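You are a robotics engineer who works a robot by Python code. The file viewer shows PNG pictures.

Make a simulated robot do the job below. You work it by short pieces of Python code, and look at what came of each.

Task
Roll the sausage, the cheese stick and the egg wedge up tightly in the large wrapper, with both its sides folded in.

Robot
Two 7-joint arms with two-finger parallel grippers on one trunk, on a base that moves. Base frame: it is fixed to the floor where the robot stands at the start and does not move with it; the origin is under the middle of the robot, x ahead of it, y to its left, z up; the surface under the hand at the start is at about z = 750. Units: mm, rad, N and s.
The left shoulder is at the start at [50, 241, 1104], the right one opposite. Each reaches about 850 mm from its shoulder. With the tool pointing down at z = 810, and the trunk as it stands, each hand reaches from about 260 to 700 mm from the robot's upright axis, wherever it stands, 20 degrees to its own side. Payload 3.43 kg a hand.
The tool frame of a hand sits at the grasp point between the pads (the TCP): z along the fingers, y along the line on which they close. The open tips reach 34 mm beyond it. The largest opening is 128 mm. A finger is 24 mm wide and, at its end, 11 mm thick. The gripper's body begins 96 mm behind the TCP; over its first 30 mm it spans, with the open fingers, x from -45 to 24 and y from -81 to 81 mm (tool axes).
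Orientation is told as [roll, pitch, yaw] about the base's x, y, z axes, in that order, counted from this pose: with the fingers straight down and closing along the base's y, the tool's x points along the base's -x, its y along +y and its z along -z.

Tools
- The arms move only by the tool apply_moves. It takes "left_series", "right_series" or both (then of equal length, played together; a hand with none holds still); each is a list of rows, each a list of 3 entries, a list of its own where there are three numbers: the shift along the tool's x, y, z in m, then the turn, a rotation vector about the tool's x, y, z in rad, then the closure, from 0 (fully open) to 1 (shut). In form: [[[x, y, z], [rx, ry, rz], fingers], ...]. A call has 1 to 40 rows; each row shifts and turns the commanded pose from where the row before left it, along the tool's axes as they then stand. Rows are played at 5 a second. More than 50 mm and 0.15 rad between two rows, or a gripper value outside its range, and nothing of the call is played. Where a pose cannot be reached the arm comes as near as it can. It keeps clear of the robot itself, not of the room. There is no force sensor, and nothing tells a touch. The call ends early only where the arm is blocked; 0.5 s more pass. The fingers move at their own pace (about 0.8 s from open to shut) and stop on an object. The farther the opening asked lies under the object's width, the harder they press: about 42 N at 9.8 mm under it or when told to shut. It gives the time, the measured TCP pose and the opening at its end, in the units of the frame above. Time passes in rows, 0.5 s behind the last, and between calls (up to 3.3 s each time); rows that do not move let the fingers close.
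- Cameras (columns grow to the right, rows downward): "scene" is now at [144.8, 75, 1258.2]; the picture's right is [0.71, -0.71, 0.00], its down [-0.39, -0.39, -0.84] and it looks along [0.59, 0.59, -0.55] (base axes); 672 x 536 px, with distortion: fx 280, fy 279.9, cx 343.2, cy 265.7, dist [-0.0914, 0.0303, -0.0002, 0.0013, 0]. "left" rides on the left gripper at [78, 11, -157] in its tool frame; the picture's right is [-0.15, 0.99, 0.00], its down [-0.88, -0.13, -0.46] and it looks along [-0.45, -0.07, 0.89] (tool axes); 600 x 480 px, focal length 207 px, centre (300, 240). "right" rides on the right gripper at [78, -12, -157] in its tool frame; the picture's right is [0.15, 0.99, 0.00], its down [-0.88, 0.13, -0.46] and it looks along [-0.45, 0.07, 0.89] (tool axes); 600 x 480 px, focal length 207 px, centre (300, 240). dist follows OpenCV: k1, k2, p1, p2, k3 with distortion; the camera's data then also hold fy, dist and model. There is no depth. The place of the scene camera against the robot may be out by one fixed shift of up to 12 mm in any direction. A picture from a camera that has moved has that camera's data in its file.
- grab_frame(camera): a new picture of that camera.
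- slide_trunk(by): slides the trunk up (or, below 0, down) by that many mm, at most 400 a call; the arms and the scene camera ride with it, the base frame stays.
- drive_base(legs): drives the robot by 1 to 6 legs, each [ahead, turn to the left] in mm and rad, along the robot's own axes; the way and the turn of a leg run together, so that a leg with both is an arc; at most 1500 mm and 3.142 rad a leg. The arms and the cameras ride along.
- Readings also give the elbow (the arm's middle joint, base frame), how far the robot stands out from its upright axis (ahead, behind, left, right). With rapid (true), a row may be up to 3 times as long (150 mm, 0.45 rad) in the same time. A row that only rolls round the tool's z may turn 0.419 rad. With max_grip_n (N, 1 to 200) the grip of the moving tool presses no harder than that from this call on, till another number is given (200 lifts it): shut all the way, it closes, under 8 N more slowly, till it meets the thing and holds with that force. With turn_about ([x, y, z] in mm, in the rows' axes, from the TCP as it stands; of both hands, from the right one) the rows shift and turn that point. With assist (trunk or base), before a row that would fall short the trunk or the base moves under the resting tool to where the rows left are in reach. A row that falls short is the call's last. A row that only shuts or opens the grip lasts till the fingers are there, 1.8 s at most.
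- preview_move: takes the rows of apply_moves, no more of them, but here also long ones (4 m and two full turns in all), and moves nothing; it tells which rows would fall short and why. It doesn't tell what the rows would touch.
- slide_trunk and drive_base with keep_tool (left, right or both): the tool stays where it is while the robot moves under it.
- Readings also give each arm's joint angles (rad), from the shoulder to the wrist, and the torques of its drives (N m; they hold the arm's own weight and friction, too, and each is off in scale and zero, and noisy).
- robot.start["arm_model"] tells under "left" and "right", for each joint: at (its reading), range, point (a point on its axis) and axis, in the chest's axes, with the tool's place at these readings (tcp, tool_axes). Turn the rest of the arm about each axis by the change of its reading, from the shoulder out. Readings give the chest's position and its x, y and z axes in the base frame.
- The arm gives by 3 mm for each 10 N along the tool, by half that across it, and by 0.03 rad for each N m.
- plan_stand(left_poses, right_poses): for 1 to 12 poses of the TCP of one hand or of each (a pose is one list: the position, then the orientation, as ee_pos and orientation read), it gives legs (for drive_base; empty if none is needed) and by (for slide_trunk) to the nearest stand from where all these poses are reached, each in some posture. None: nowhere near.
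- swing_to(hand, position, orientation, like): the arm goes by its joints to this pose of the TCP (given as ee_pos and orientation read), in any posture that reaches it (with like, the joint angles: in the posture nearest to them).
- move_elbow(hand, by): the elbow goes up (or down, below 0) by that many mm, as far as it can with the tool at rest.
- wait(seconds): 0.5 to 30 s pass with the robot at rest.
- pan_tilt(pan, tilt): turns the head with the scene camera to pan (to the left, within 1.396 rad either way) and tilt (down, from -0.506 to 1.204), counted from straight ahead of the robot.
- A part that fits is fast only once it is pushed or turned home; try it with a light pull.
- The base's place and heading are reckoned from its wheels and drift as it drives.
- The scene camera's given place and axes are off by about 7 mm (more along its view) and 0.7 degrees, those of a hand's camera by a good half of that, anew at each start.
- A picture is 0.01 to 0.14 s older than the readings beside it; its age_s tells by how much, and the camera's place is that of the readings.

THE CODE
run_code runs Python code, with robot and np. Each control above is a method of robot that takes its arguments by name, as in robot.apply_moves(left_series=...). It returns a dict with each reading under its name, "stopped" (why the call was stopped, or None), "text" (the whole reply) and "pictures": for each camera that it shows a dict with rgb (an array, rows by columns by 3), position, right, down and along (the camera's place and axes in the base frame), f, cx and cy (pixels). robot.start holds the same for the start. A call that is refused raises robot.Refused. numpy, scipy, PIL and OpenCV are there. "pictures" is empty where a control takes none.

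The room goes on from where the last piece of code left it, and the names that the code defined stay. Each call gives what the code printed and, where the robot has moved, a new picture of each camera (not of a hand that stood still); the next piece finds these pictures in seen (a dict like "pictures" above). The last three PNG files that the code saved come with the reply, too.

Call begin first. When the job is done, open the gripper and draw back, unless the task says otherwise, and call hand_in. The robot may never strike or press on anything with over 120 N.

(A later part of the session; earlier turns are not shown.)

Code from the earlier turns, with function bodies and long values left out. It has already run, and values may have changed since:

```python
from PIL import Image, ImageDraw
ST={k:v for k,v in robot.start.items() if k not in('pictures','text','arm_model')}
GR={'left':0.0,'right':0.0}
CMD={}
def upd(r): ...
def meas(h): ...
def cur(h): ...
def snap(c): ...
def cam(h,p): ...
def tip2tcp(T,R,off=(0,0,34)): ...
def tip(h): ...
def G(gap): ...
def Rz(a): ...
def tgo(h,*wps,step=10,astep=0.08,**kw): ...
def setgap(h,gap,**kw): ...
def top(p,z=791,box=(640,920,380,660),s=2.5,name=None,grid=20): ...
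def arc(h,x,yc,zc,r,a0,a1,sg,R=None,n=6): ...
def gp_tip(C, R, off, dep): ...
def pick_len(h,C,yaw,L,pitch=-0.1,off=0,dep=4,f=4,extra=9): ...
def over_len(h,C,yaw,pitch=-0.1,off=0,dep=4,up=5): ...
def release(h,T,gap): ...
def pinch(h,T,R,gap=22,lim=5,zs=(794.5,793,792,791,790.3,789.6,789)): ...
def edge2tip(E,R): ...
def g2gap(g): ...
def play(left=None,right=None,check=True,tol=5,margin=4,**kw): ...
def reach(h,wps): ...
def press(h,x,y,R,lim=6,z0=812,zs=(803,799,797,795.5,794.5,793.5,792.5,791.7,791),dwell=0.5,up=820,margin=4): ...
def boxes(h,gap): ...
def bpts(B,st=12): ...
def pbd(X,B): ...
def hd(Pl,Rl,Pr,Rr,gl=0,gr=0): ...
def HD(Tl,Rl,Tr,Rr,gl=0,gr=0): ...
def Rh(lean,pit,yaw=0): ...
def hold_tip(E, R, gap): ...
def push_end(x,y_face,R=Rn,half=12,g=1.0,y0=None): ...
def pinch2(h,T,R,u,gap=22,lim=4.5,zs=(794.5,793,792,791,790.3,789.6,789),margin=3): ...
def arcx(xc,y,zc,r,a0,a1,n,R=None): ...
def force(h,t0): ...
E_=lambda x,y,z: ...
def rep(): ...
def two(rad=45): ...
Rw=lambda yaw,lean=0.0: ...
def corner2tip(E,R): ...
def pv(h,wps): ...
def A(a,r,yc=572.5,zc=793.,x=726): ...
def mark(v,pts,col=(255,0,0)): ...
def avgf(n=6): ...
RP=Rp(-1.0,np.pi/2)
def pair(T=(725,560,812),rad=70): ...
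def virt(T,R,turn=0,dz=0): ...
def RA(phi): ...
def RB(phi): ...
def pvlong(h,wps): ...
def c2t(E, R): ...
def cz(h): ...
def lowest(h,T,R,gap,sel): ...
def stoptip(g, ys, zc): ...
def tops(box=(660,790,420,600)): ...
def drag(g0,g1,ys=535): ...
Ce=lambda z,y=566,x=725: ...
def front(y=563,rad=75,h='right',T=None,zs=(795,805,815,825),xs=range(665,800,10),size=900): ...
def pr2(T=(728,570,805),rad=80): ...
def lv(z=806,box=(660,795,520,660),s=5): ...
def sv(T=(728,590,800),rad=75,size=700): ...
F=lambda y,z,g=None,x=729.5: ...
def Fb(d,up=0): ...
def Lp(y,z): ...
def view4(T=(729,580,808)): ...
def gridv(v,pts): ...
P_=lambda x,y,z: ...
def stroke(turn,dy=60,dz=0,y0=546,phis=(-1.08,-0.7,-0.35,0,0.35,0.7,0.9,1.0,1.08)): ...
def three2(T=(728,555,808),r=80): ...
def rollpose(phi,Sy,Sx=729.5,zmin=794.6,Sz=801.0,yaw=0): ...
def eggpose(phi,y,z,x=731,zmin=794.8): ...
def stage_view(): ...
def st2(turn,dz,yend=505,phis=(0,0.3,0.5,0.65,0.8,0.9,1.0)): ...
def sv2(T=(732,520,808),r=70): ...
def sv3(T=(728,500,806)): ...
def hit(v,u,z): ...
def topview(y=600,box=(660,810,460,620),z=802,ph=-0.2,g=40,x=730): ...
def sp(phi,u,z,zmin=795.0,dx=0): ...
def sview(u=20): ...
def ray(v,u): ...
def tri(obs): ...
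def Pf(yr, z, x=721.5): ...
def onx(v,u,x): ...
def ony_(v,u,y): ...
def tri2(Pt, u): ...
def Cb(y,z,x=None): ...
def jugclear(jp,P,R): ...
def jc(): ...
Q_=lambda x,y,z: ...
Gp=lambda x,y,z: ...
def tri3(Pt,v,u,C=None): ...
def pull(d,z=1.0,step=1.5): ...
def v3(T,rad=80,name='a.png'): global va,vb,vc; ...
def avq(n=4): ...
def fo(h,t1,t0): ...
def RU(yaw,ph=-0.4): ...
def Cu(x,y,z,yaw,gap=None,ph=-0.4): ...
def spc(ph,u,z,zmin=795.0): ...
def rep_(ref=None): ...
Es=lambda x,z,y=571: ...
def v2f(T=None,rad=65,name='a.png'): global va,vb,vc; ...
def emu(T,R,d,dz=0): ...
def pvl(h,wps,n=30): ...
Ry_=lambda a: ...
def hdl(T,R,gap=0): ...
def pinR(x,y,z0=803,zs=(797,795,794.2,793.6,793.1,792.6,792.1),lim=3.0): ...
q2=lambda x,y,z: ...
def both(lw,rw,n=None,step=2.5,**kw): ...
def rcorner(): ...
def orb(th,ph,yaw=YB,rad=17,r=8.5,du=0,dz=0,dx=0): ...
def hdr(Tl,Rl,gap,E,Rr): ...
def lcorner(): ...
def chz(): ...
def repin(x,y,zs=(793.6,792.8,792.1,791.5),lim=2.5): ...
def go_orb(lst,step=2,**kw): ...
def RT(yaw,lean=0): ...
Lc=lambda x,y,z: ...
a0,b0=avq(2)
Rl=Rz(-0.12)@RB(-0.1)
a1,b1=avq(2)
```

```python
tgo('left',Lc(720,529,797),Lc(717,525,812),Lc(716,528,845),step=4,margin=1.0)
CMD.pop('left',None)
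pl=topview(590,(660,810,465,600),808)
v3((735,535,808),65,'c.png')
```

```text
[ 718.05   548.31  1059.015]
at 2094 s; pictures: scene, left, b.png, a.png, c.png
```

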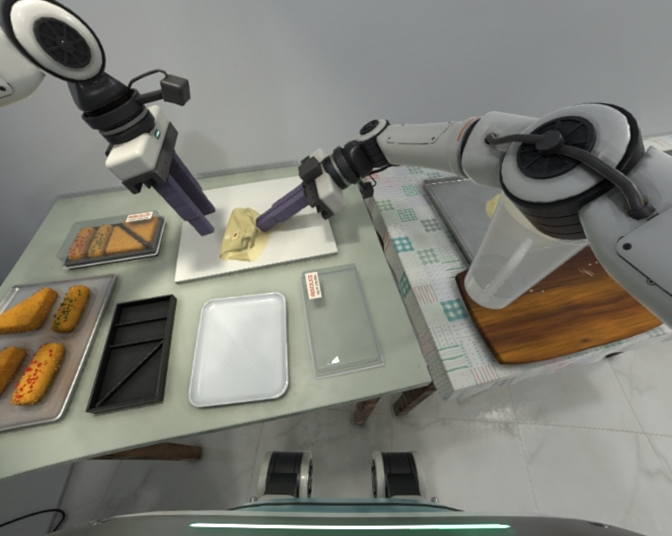

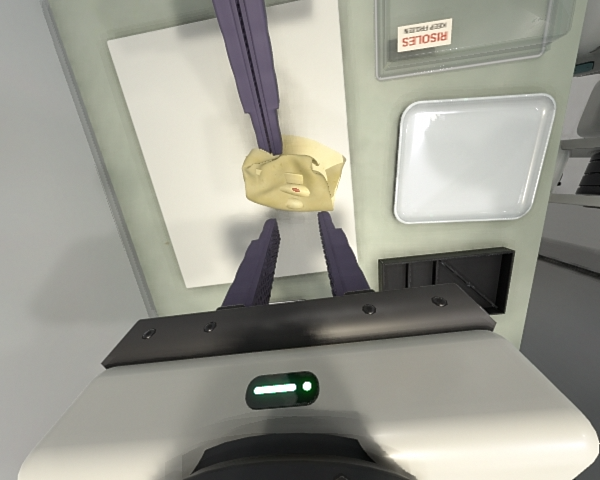

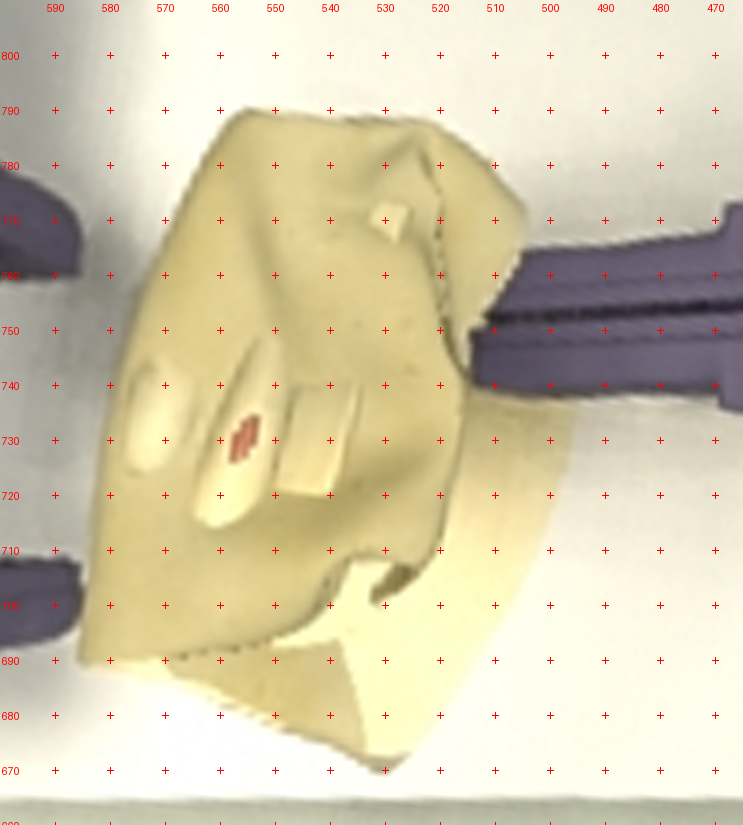

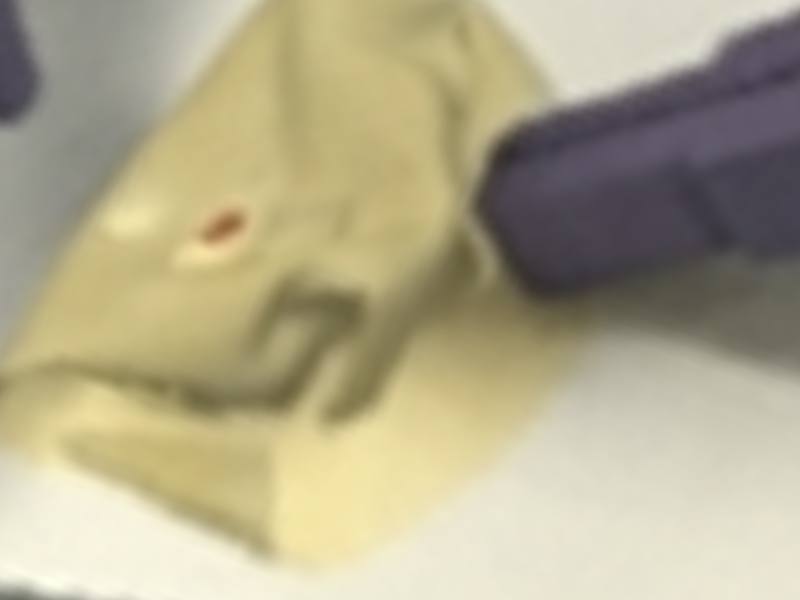

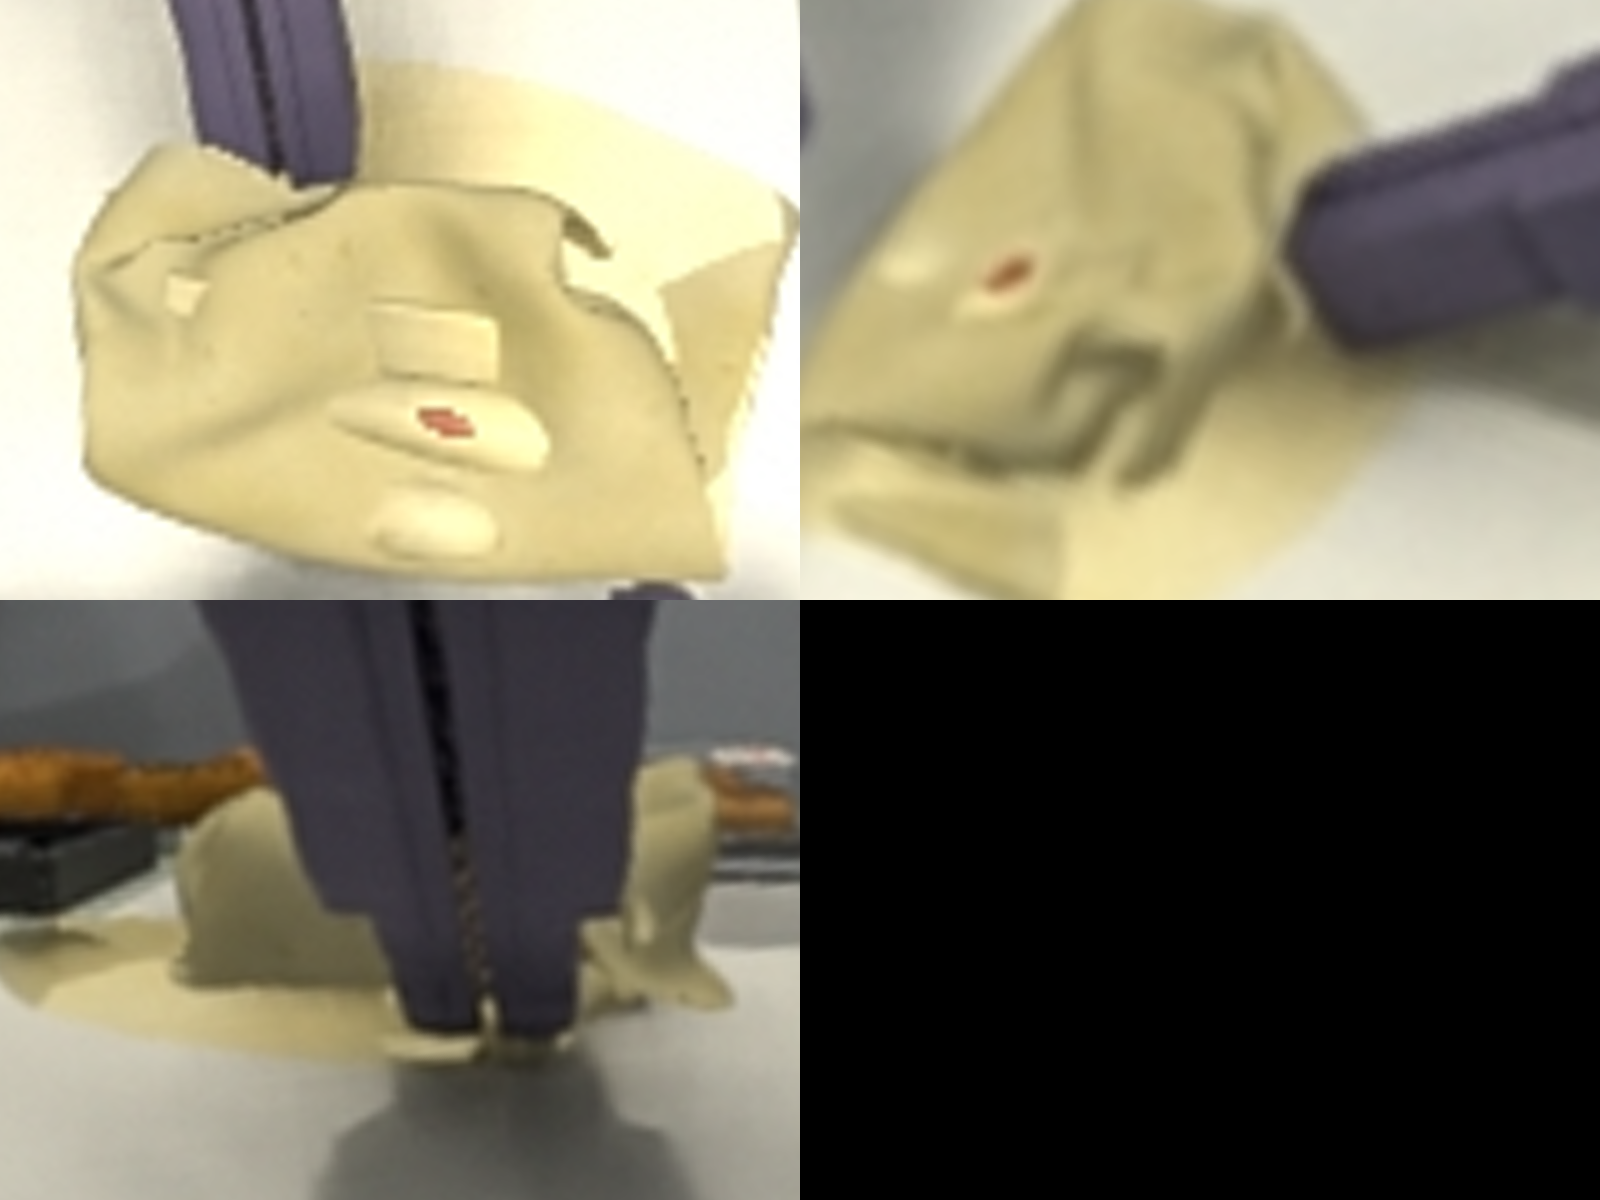

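```python
CMD.pop('right',None)
tgo('right',q2(749,503,797),q2(748,495,806),q2(746,485,816),step=3)
R2=Rz(-0.3)@RP
q2g=lambda x,y,z,g:(corner2tip([x,y,z],R2),R2,G(g))
tgo('right',q2g(720,495,818,56),step=6,max_grip_n=200); upd(robot.wait(seconds=0.5))
tgo('right',q2(721,508,806),q2(722,512,798),step=3); print(rcorner(),ST['right_finger_gap'],jc())
repin(722,512,zs=(795,793.8,793,792.3,791.6,791,790.4),lim=5)
v3((730,525,803),65,'a.png')
```

```text
[721.2 511.3 795.9] 55.7 ((33, 69), array([ 464.,  153., 1129.]), array([656., 302., 952.]))
pin 793.8 [721.5 511.8 793.1] [ 1.69  2.61 -6.02]
at 2104 s; pictures: scene, right, a.png
```

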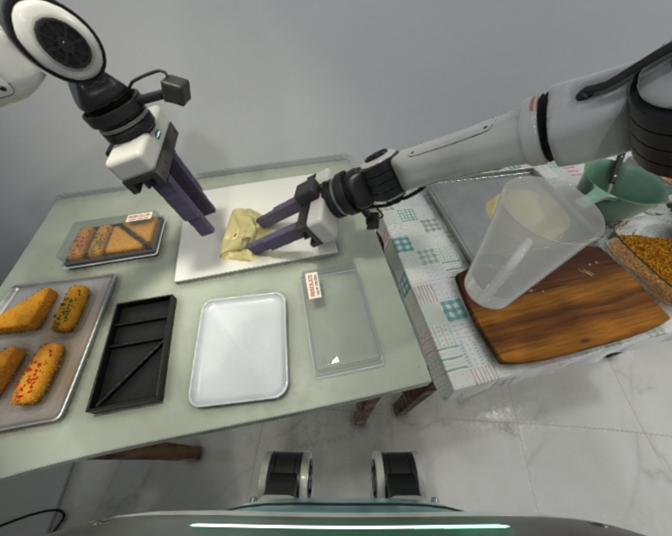

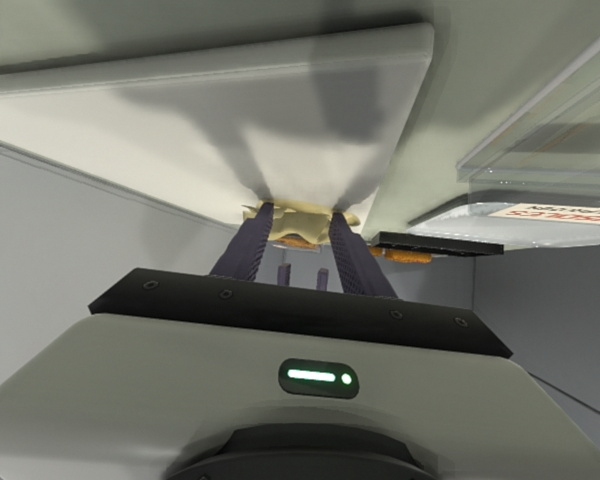

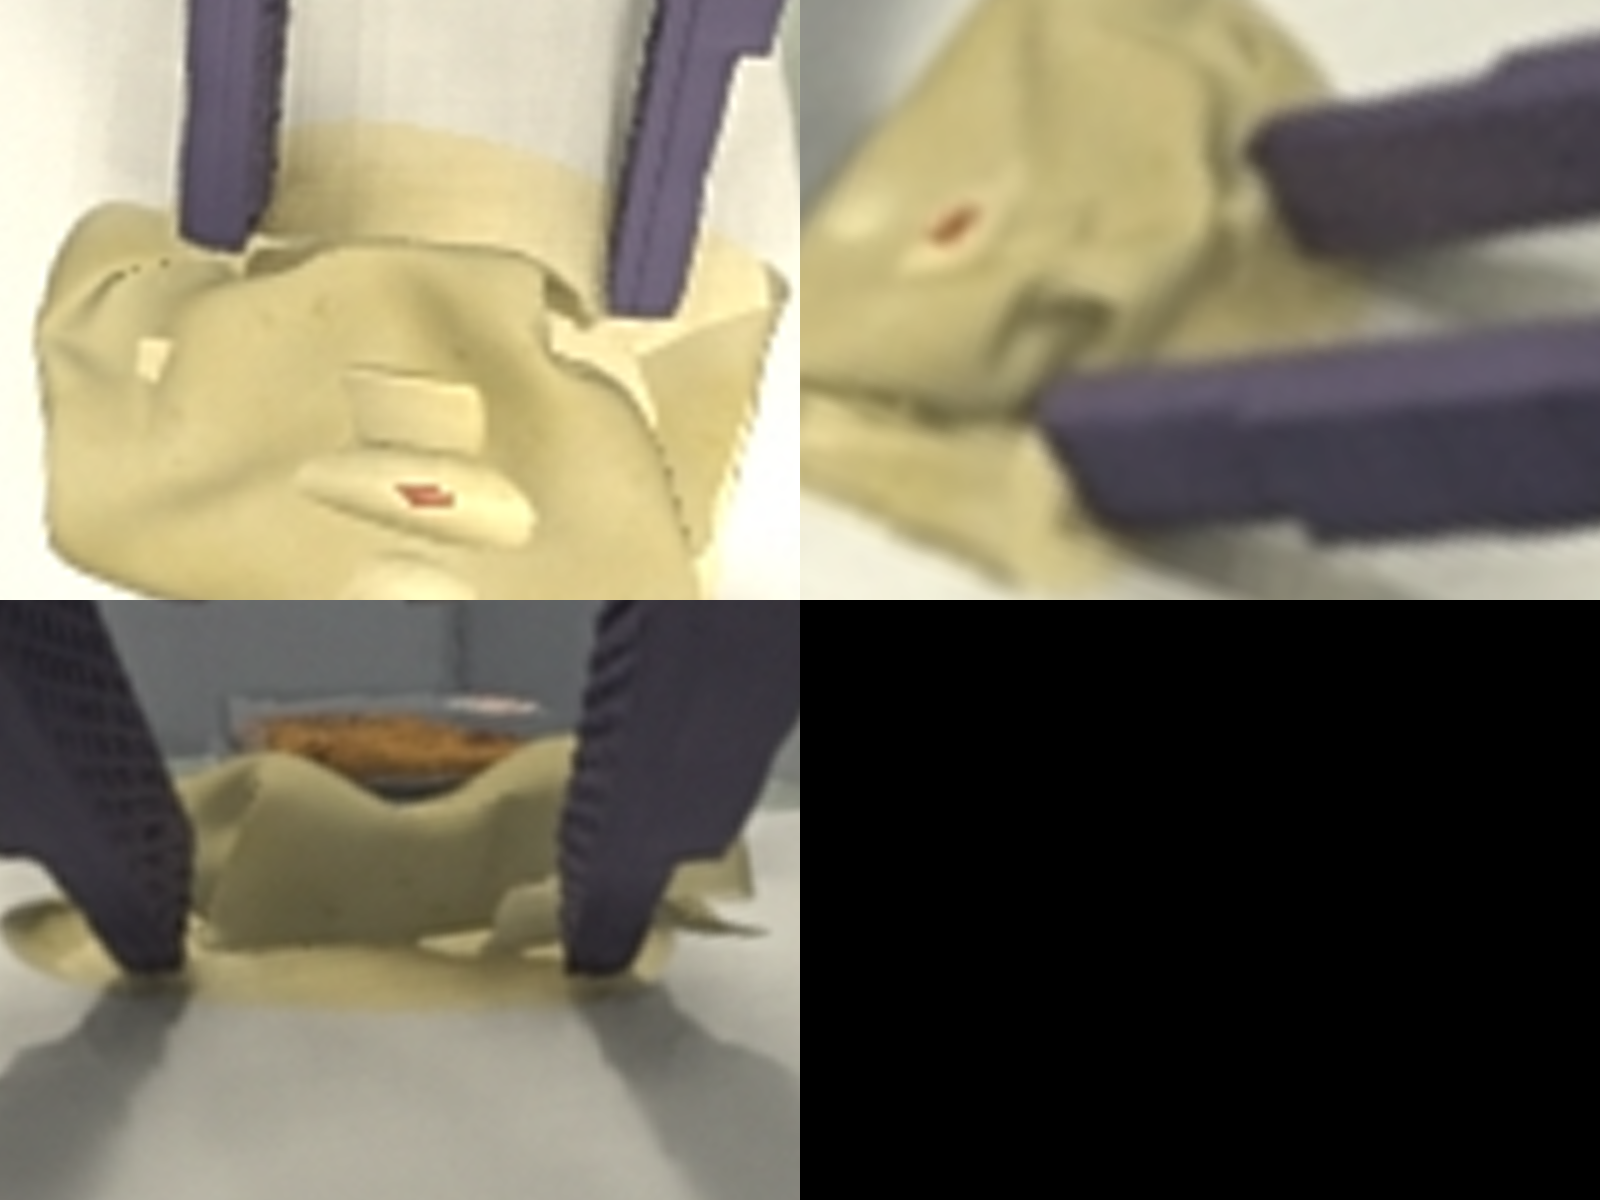

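```python
pl=cam('left',snap('left')); top(pl,808,(660,810,465,620),5.5,None,10).save('b.png')
v3((735,545,806),75,'a.png')
Image.fromarray(snap('scene')['rgb']).resize((1344,1072)).save('c.png')
print(rcorner(), tip('left'), GR)
```

```text
[721.5 511.8 793.1] [729.761 590.445 851.458] {'left': 0.6875, 'right': 0.5625}
at 2104 s; pictures: b.png, a.png, c.png
```

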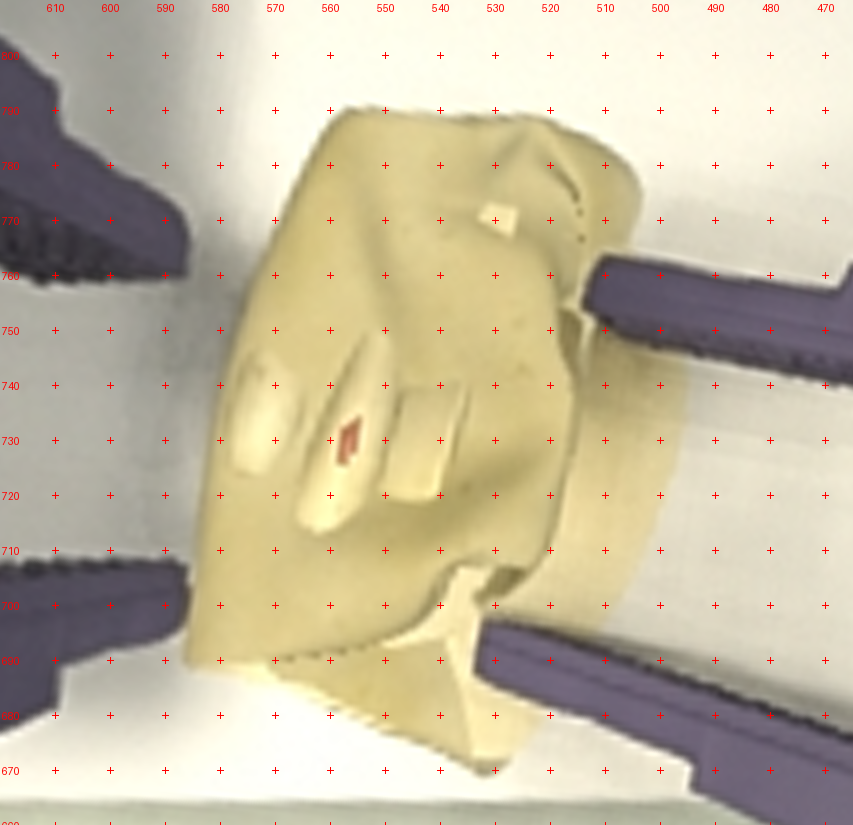

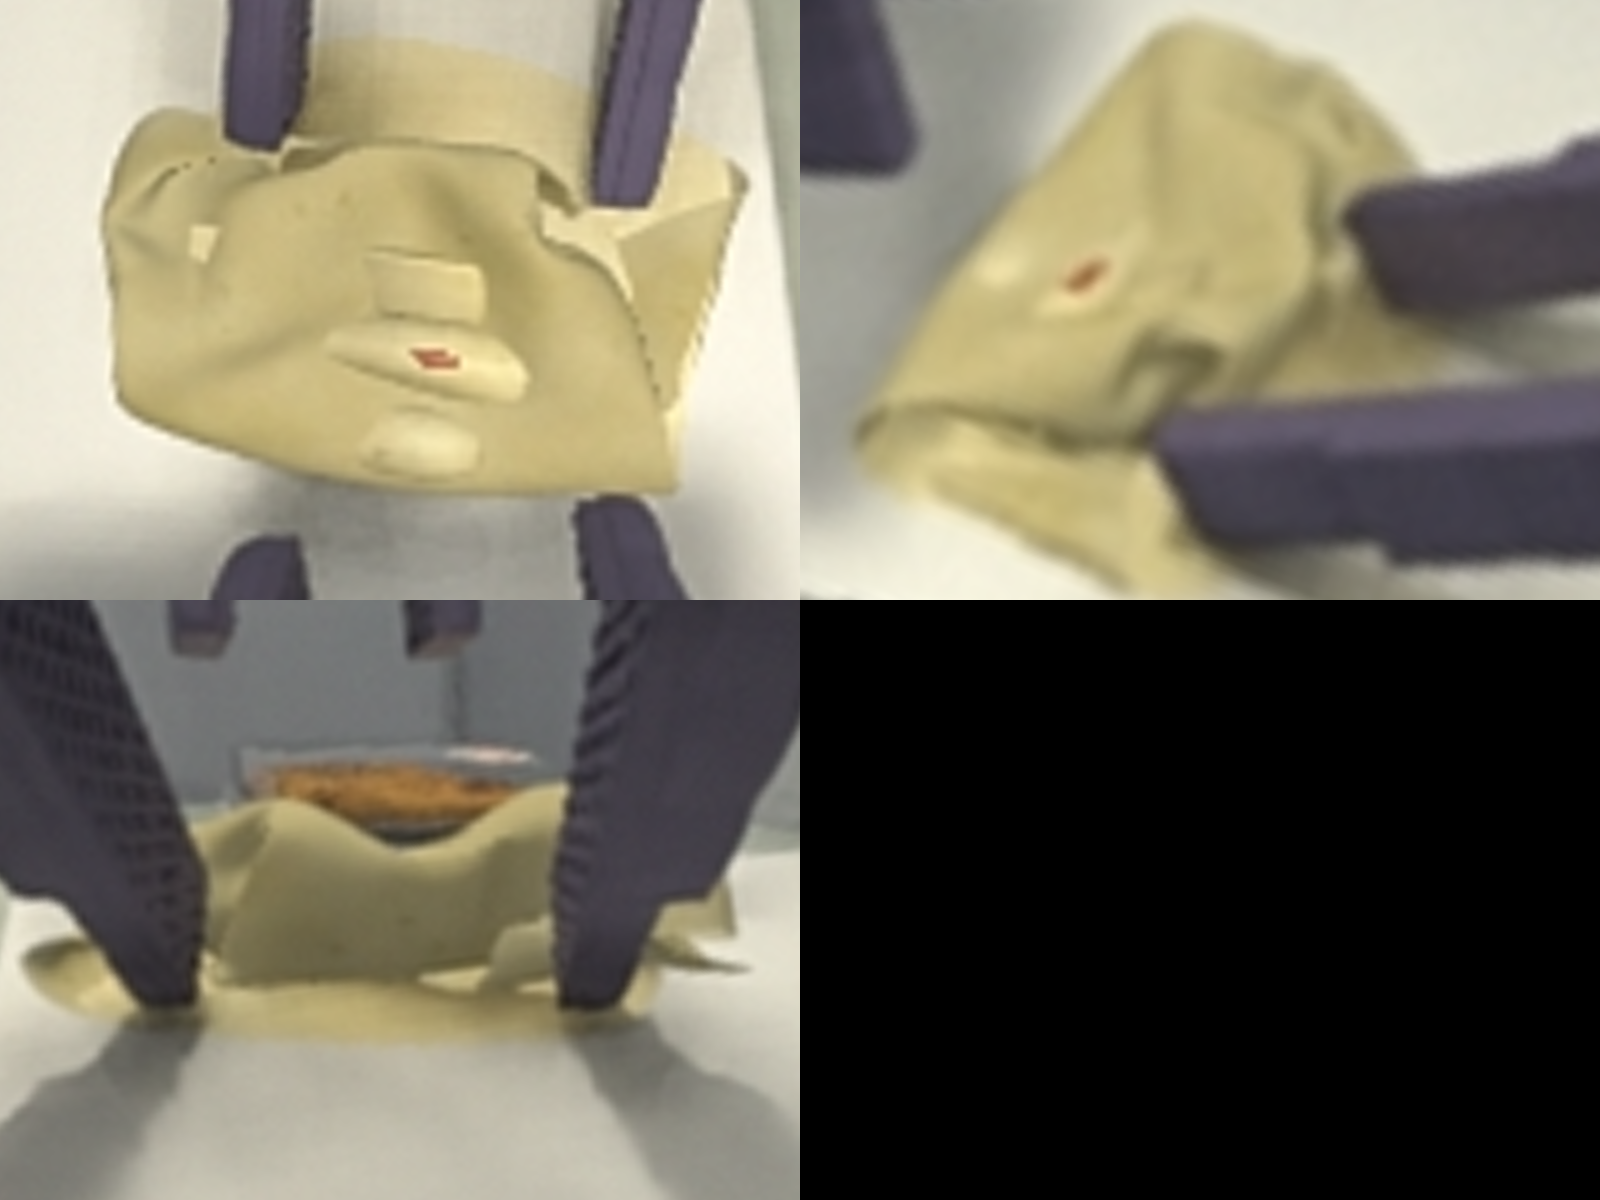

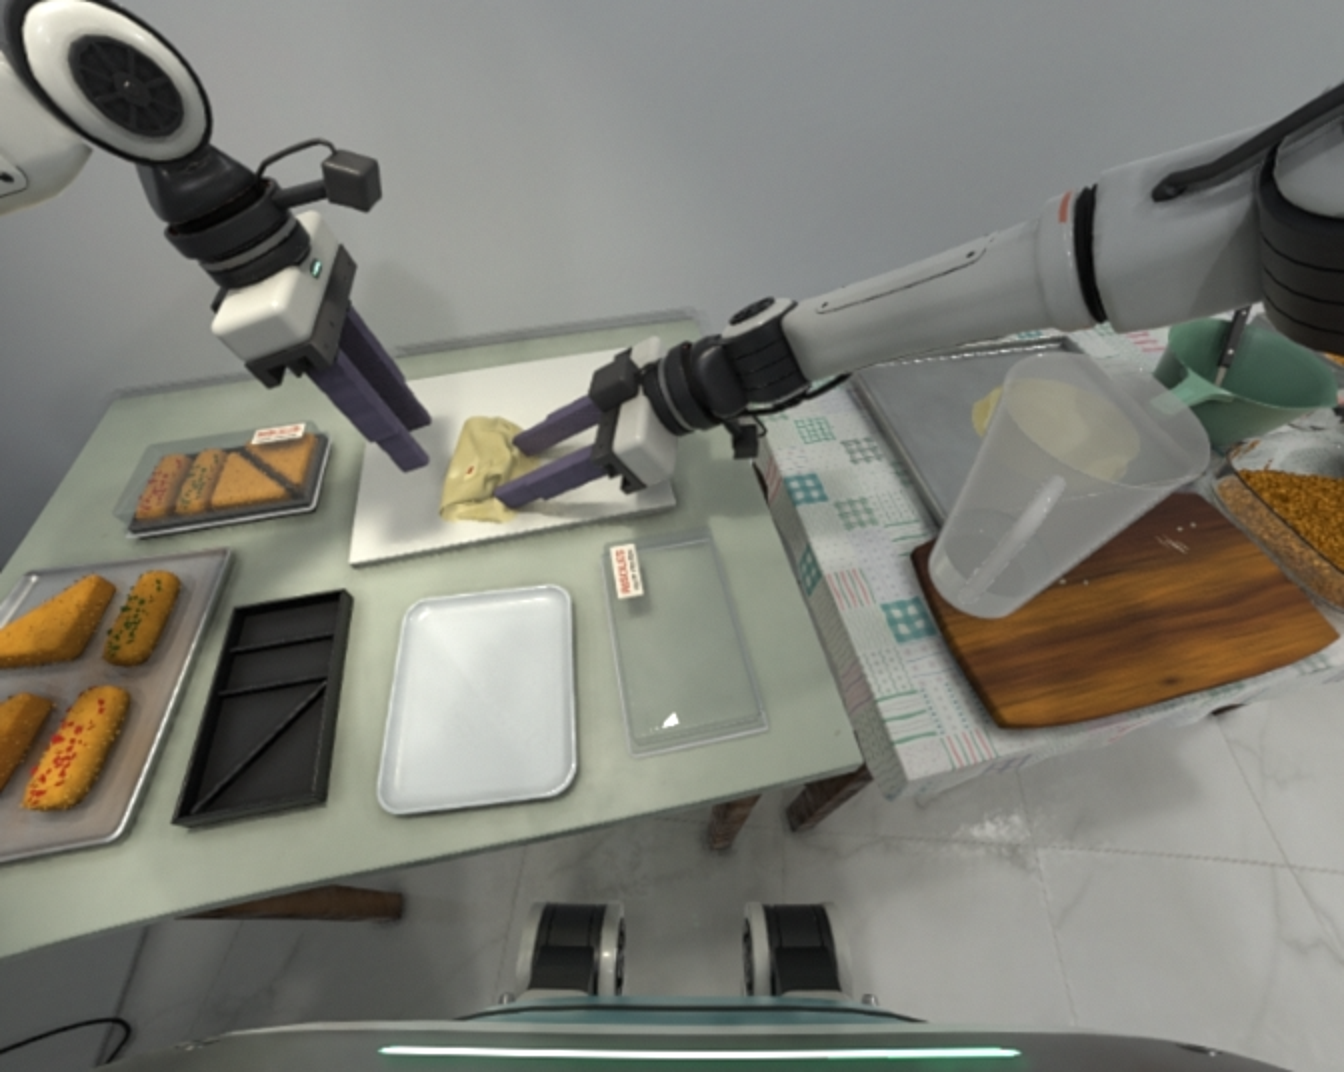

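```python
CMD.pop('left',None)
bk=np.array([np.sin(0.3),np.cos(0.3),0])
for ph in (0.0,-0.1,-0.2,-0.3):
    Rl=Rz(-0.3)@RB(ph)
    out=[]
    for s,z in ((0,835),(0,796),(20,796),(60,796)):
        E=np.array([726.5,508,z])+s*bk
        T=E-12*(Rl[:,0]*np.sign(Rl[1,0]))
        out.append(round(hd(tip2tcp(T,Rl),Rl,*cur('right'),6,56),1))
    print(ph,out,np.round(Rl[:,0],2))
print(jc())
```

```text
0.0 [np.float64(8.0), np.float64(0.5), np.float64(0.5), np.float64(19.5)] [-0.3  -0.96  0.  ]
-0.1 [np.float64(8.0), np.float64(0.5), np.float64(0.5), np.float64(22.7)] [-0.29 -0.95  0.1 ]
-0.2 [np.float64(8.0), np.float64(0.5), np.float64(0.6), np.float64(24.6)] [-0.29 -0.94  0.2 ]
-0.3 [np.float64(8.1), np.float64(0.5), np.float64(3.5), np.float64(25.2)] [-0.28 -0.91  0.3 ]
((31, 69), array([ 464.,  154., 1127.]), array([656., 302., 949.]))
at 2104 s; pictures: none, as the robot has not moved
```

```python
print(boxes('left',0))
for x0 in (721,723,725):
  for gl in (0,4):
    Rl=Rz(-0.3)@RB(-0.15)
    out=[]
    for s,z in ((0,835),(0,796),(20,796),(60,796)):
        E=np.array([x0,509,z])+s*bk
        T=E-12*(Rl[:,0]*np.sign(Rl[1,0]))
        out.append(float(round(hd(tip2tcp(T,Rl),Rl,*cur('right'),gl,56),1)))
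    print(x0,gl,out)
print(cur('right'),meas('right'))
```

```text
[[ -12.    12.   -11.5    0.    10.    34. ]
 [ -14.    14.   -19.     0.   -15.    10. ]
 [ -14.5   14.5  -25.     0.   -45.   -15. ]
 [ -16.    16.   -32.     0.   -96.   -45. ]
 [ -12.    12.     0.    11.5   10.    34. ]
 [ -14.    14.     0.    19.   -15.    10. ]
 [ -14.5   14.5    0.    25.   -45.   -15. ]
 [ -16.    16.     0.    32.   -96.   -45. ]
 [ -45.    24.   -81.    81.  -126.   -96. ]
 [ -48.    36.   -84.    84.  -180.  -126. ]
 [ -50.    50.   -50.    50.  -300.  -180. ]
 [  60.   112.   -16.    38.  -200.  -148. ]
 [  30.    80.    -9.    31.  -215.  -170. ]]
721 0 [16.4, 8.1, 8.9, 25.4]
721 4 [14.4, 6.9, 6.9, 24.8]
723 0 [14.7, 7.2, 7.2, 25.4]
723 4 [12.7, 5.2, 5.2, 24.9]
725 0 [12.7, 5.2, 5.2, 25.4]
725 4 [10.7, 3.2, 3.2, 25.1]
(array([715.461, 490.862, 822.268]), array([[-0.16 , -0.955,  0.249],
       [-0.516,  0.296,  0.804],
       [-0.841,  0.   , -0.54 ]])) (array([715. , 490.6, 821.6]), array([[-0.156, -0.957,  0.246],
       [-0.517,  0.291,  0.805],
       [-0.841, -0.001, -0.54 ]]))
at 2104 s; pictures: none, as the robot has not moved
```

```python
Rl=Rz(-0.3)@RB(-0.12)
print(pvl('left',[([735,560,865],Rl,1.0),Lc(724,508,850),Lc(724,508,800)]))
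tgo('left',([735,560,865],Rl,1.0),Lc(724,508,850),step=12,max_grip_n=200)
tgo('left',Lc(724,508,803),step=6)
print(lcorner())
a0,b0=avq(2)
tgo('left',Lc(724,508,797),step=2,check=False,tol=8); a1,b1=avq(1); print(lcorner(),fo('left',a1,a0),fo('right',b1,b0))
v3((730,530,803),70,'a.png')
```

```text
8 rows: every row is in reach
[724.3 507.1 804.7]
[724.7 507.6 797.7] [-0.17  0.1   0.36] [-0.69 -0.24  0.11]
at 2111 s; pictures: scene, left, a.png
```

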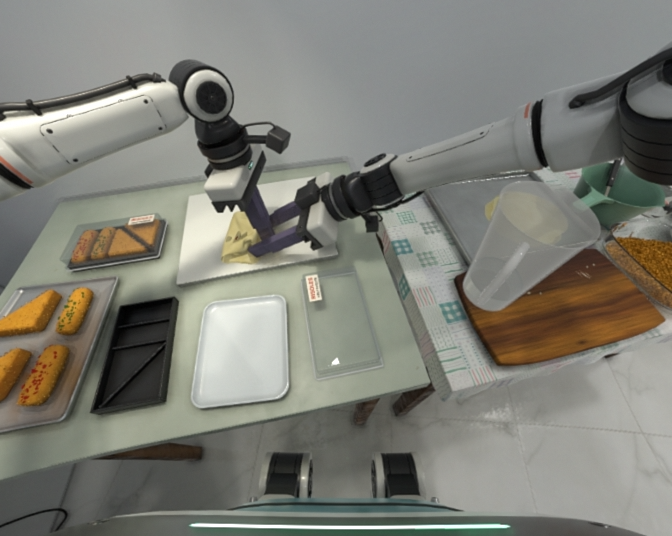

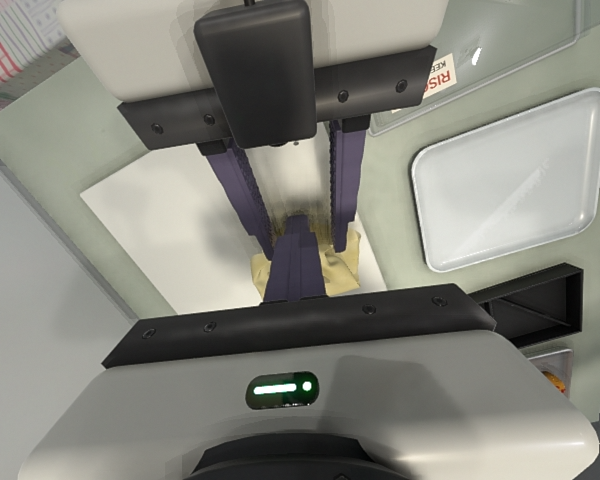

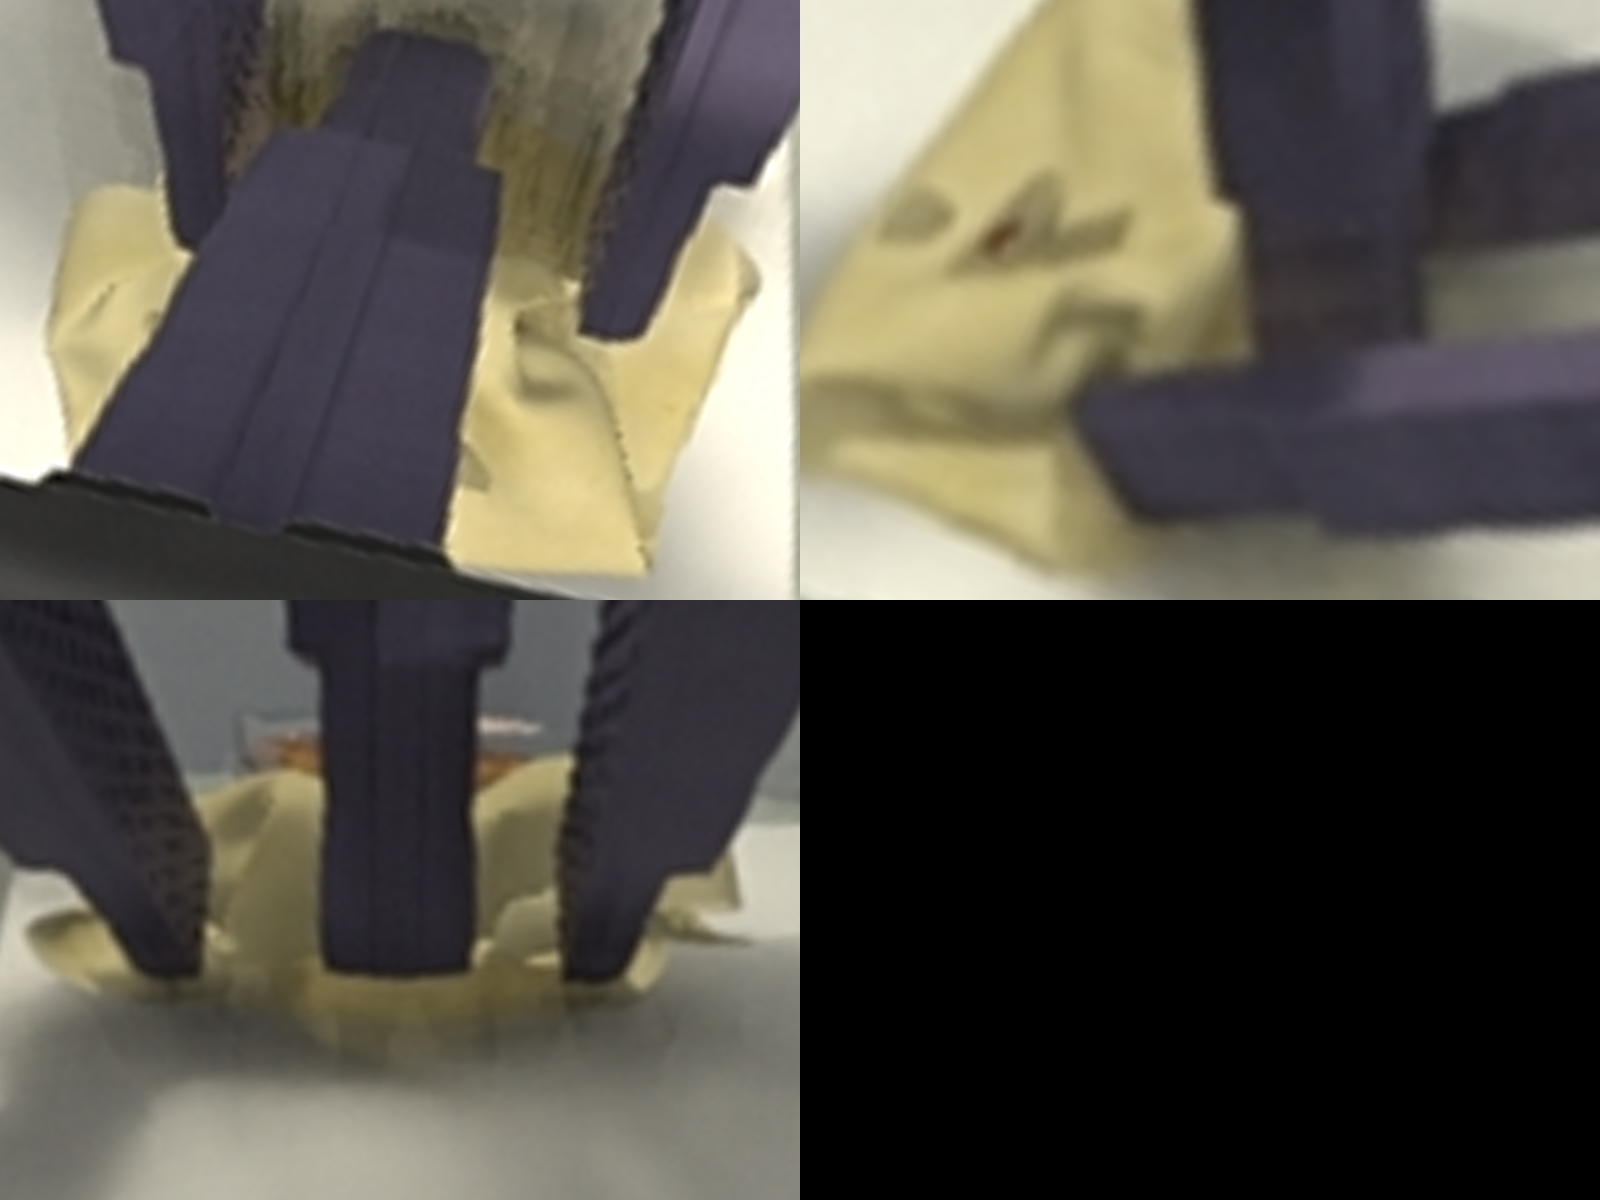

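```python
a0,b0=avq(2)
E0=np.array([724,508,796.5])
def pushto(E,step=3):
    tgo('left',Lc(*E),step=step,check=False,tol=8); a1,b1=avq(1)
    print(lcorner(),fo('left',a1,a0),fo('right',b1,b0),rcorner())
pushto([728,520,796.5]); v3((730,535,803),70,'b.png')
pushto([733,532,796.5]); v3((730,535,803),70,'a.png')
```

```text
[729.1 518.7 797.5] [ 0.12 -0.5  -0.29] [-0.45 -0.89  0.06] [721.5 512.  793.1]
[732.7 533.2 798.5] [-0.04  0.47  0.1 ] [-0.38 -0.44  0.38] [721.4 512.  793.1]
at 2115 s; pictures: scene, left, b.png, a.png
```

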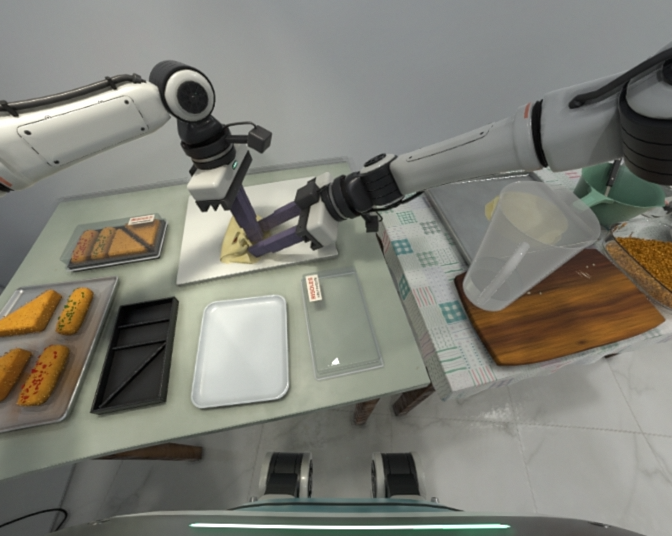

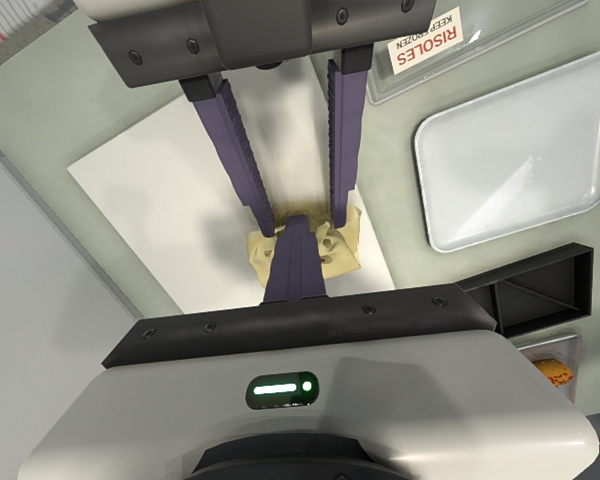

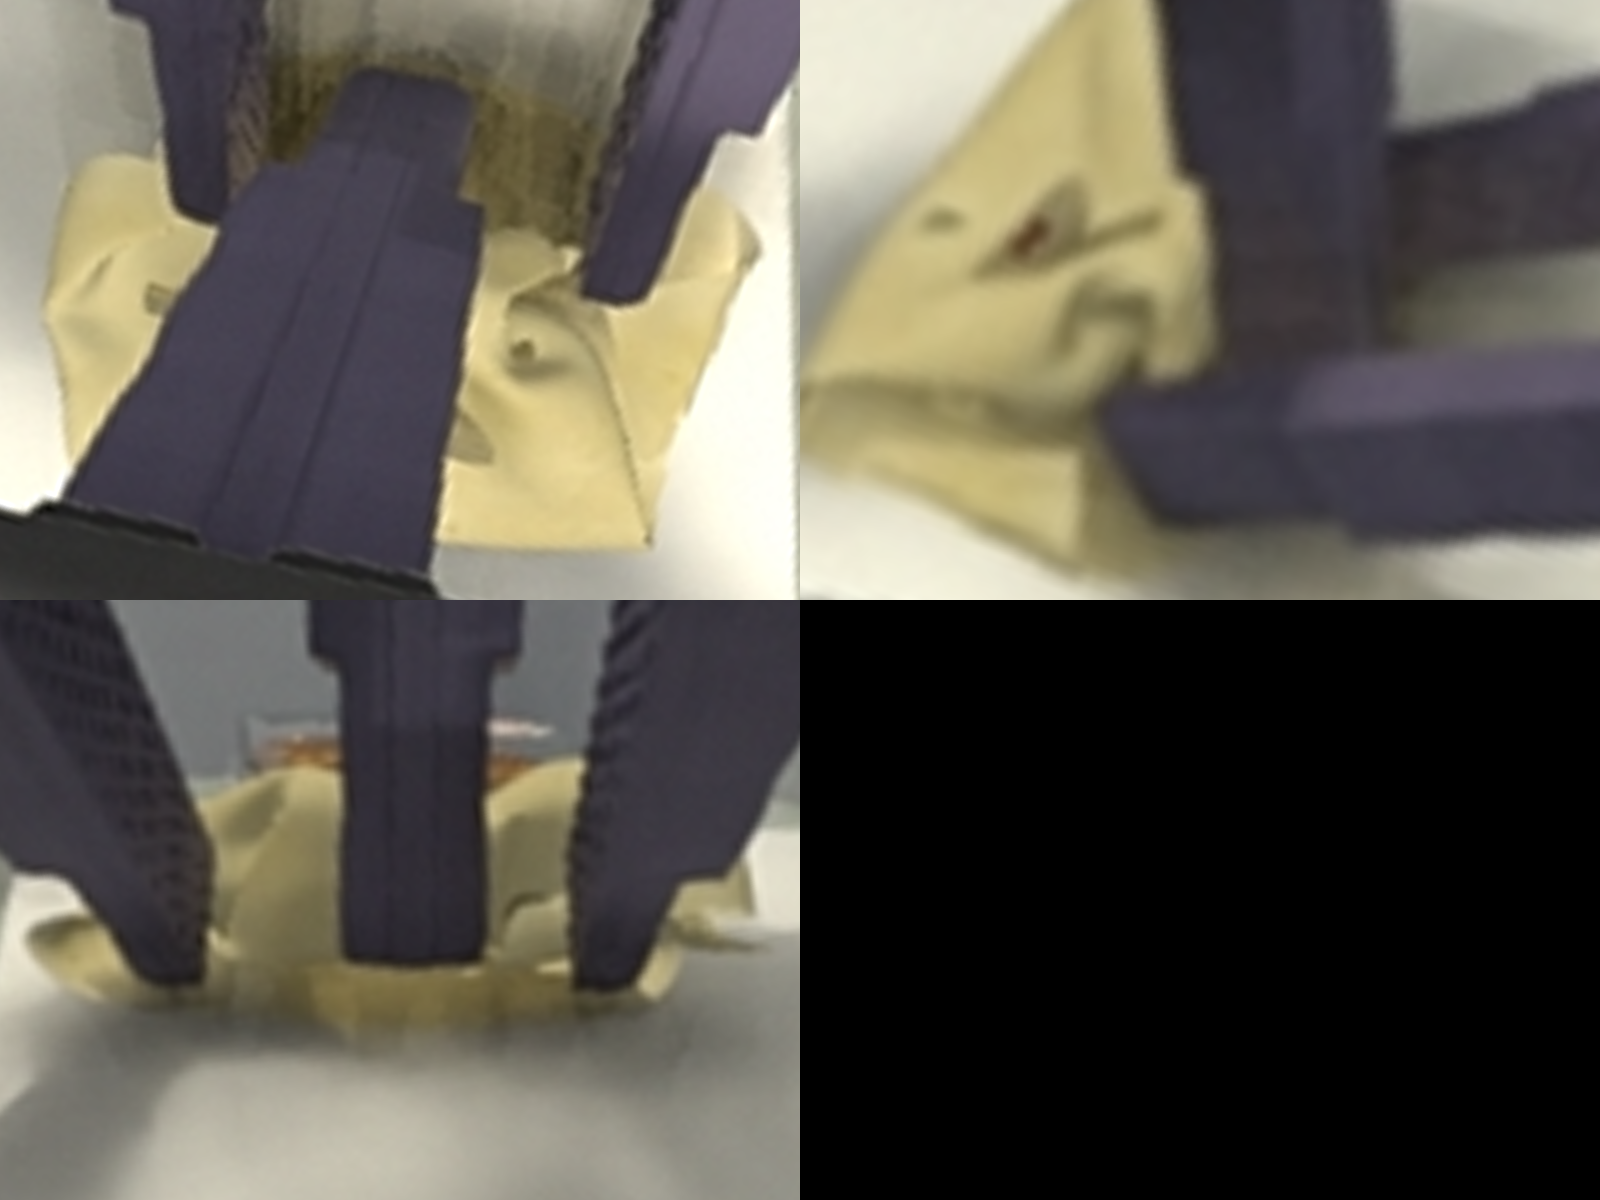

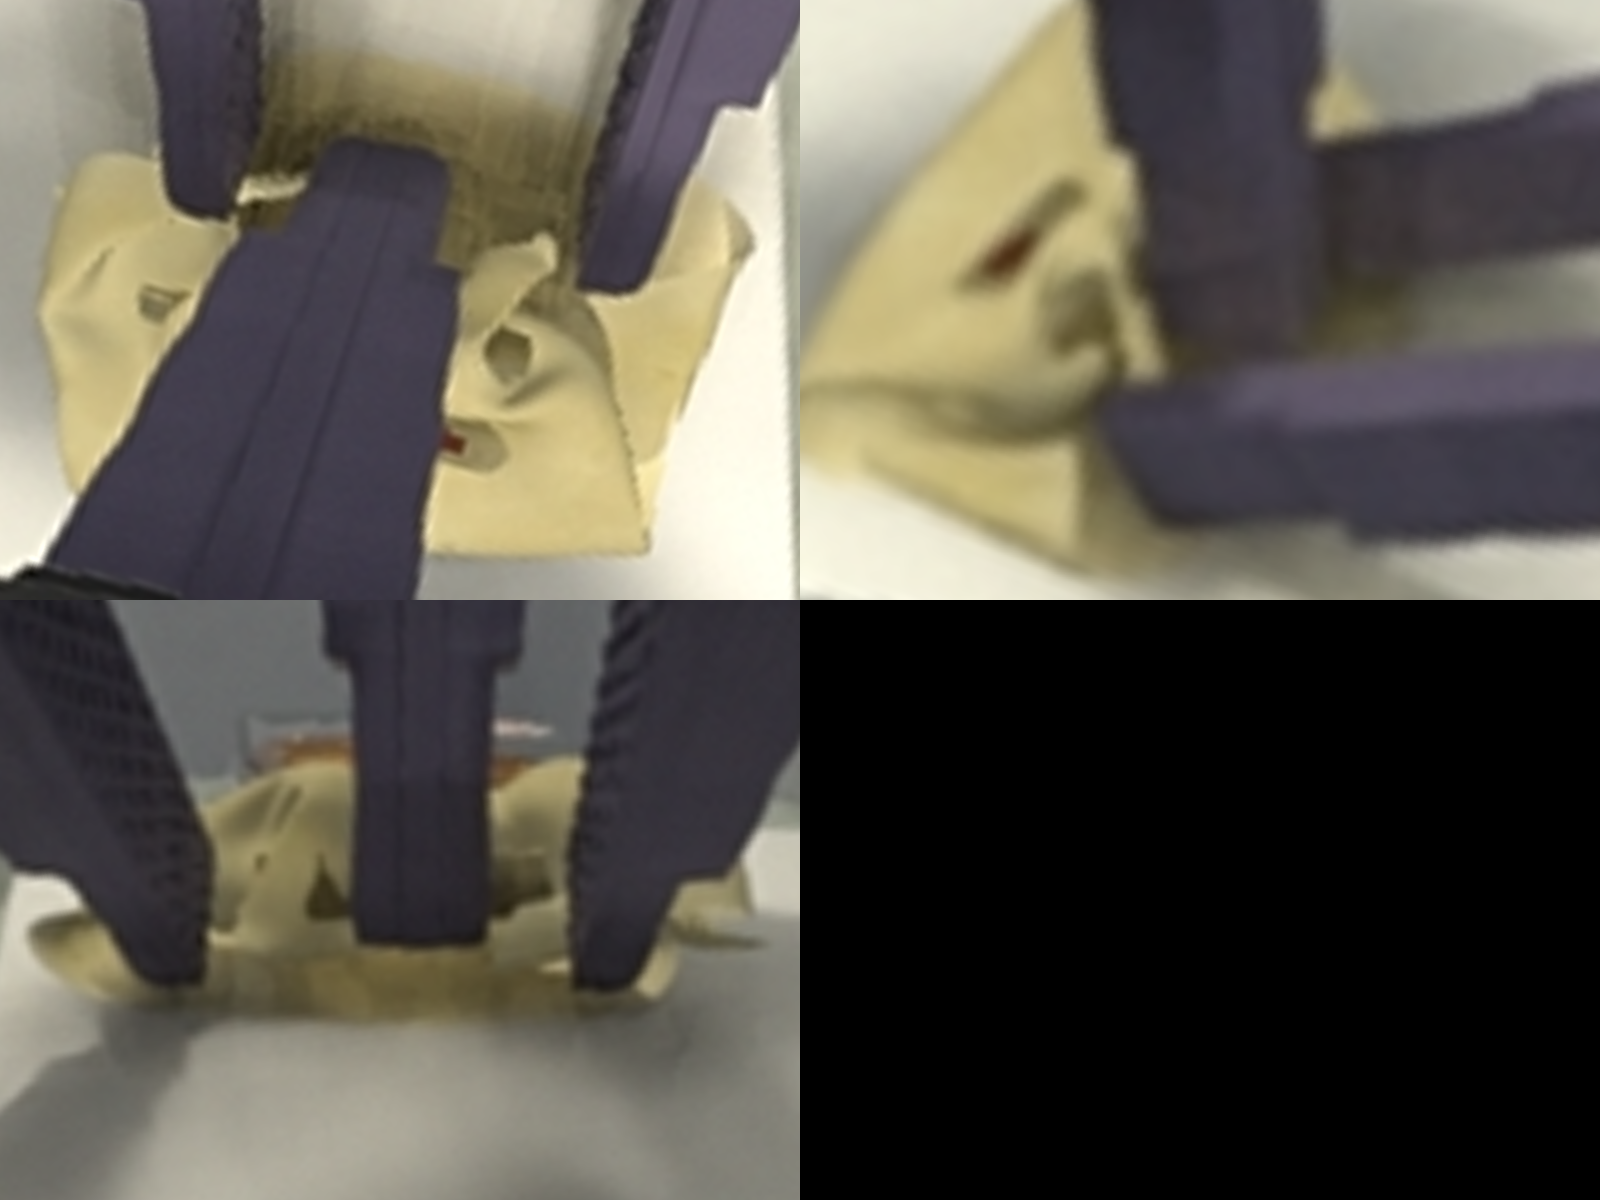

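```python
pushto([737,543,796.0]); v3((735,545,803),70,'b.png')
pushto([740.5,554,796.0]); v3((735,550,803),70,'a.png')
```

```text
[736.6 541.4 798.3] [ 0.02 -0.22 -0.42] [ 0.47  0.33 -0.22] [721.4 512.1 793.1]
[741.1 552.5 796.5] [ 0.32  0.1  -0.73] [ 0.11  0.07 -0.51] [721.4 512.1 793.1]
at 2118 s; pictures: scene, left, b.png, a.png
```

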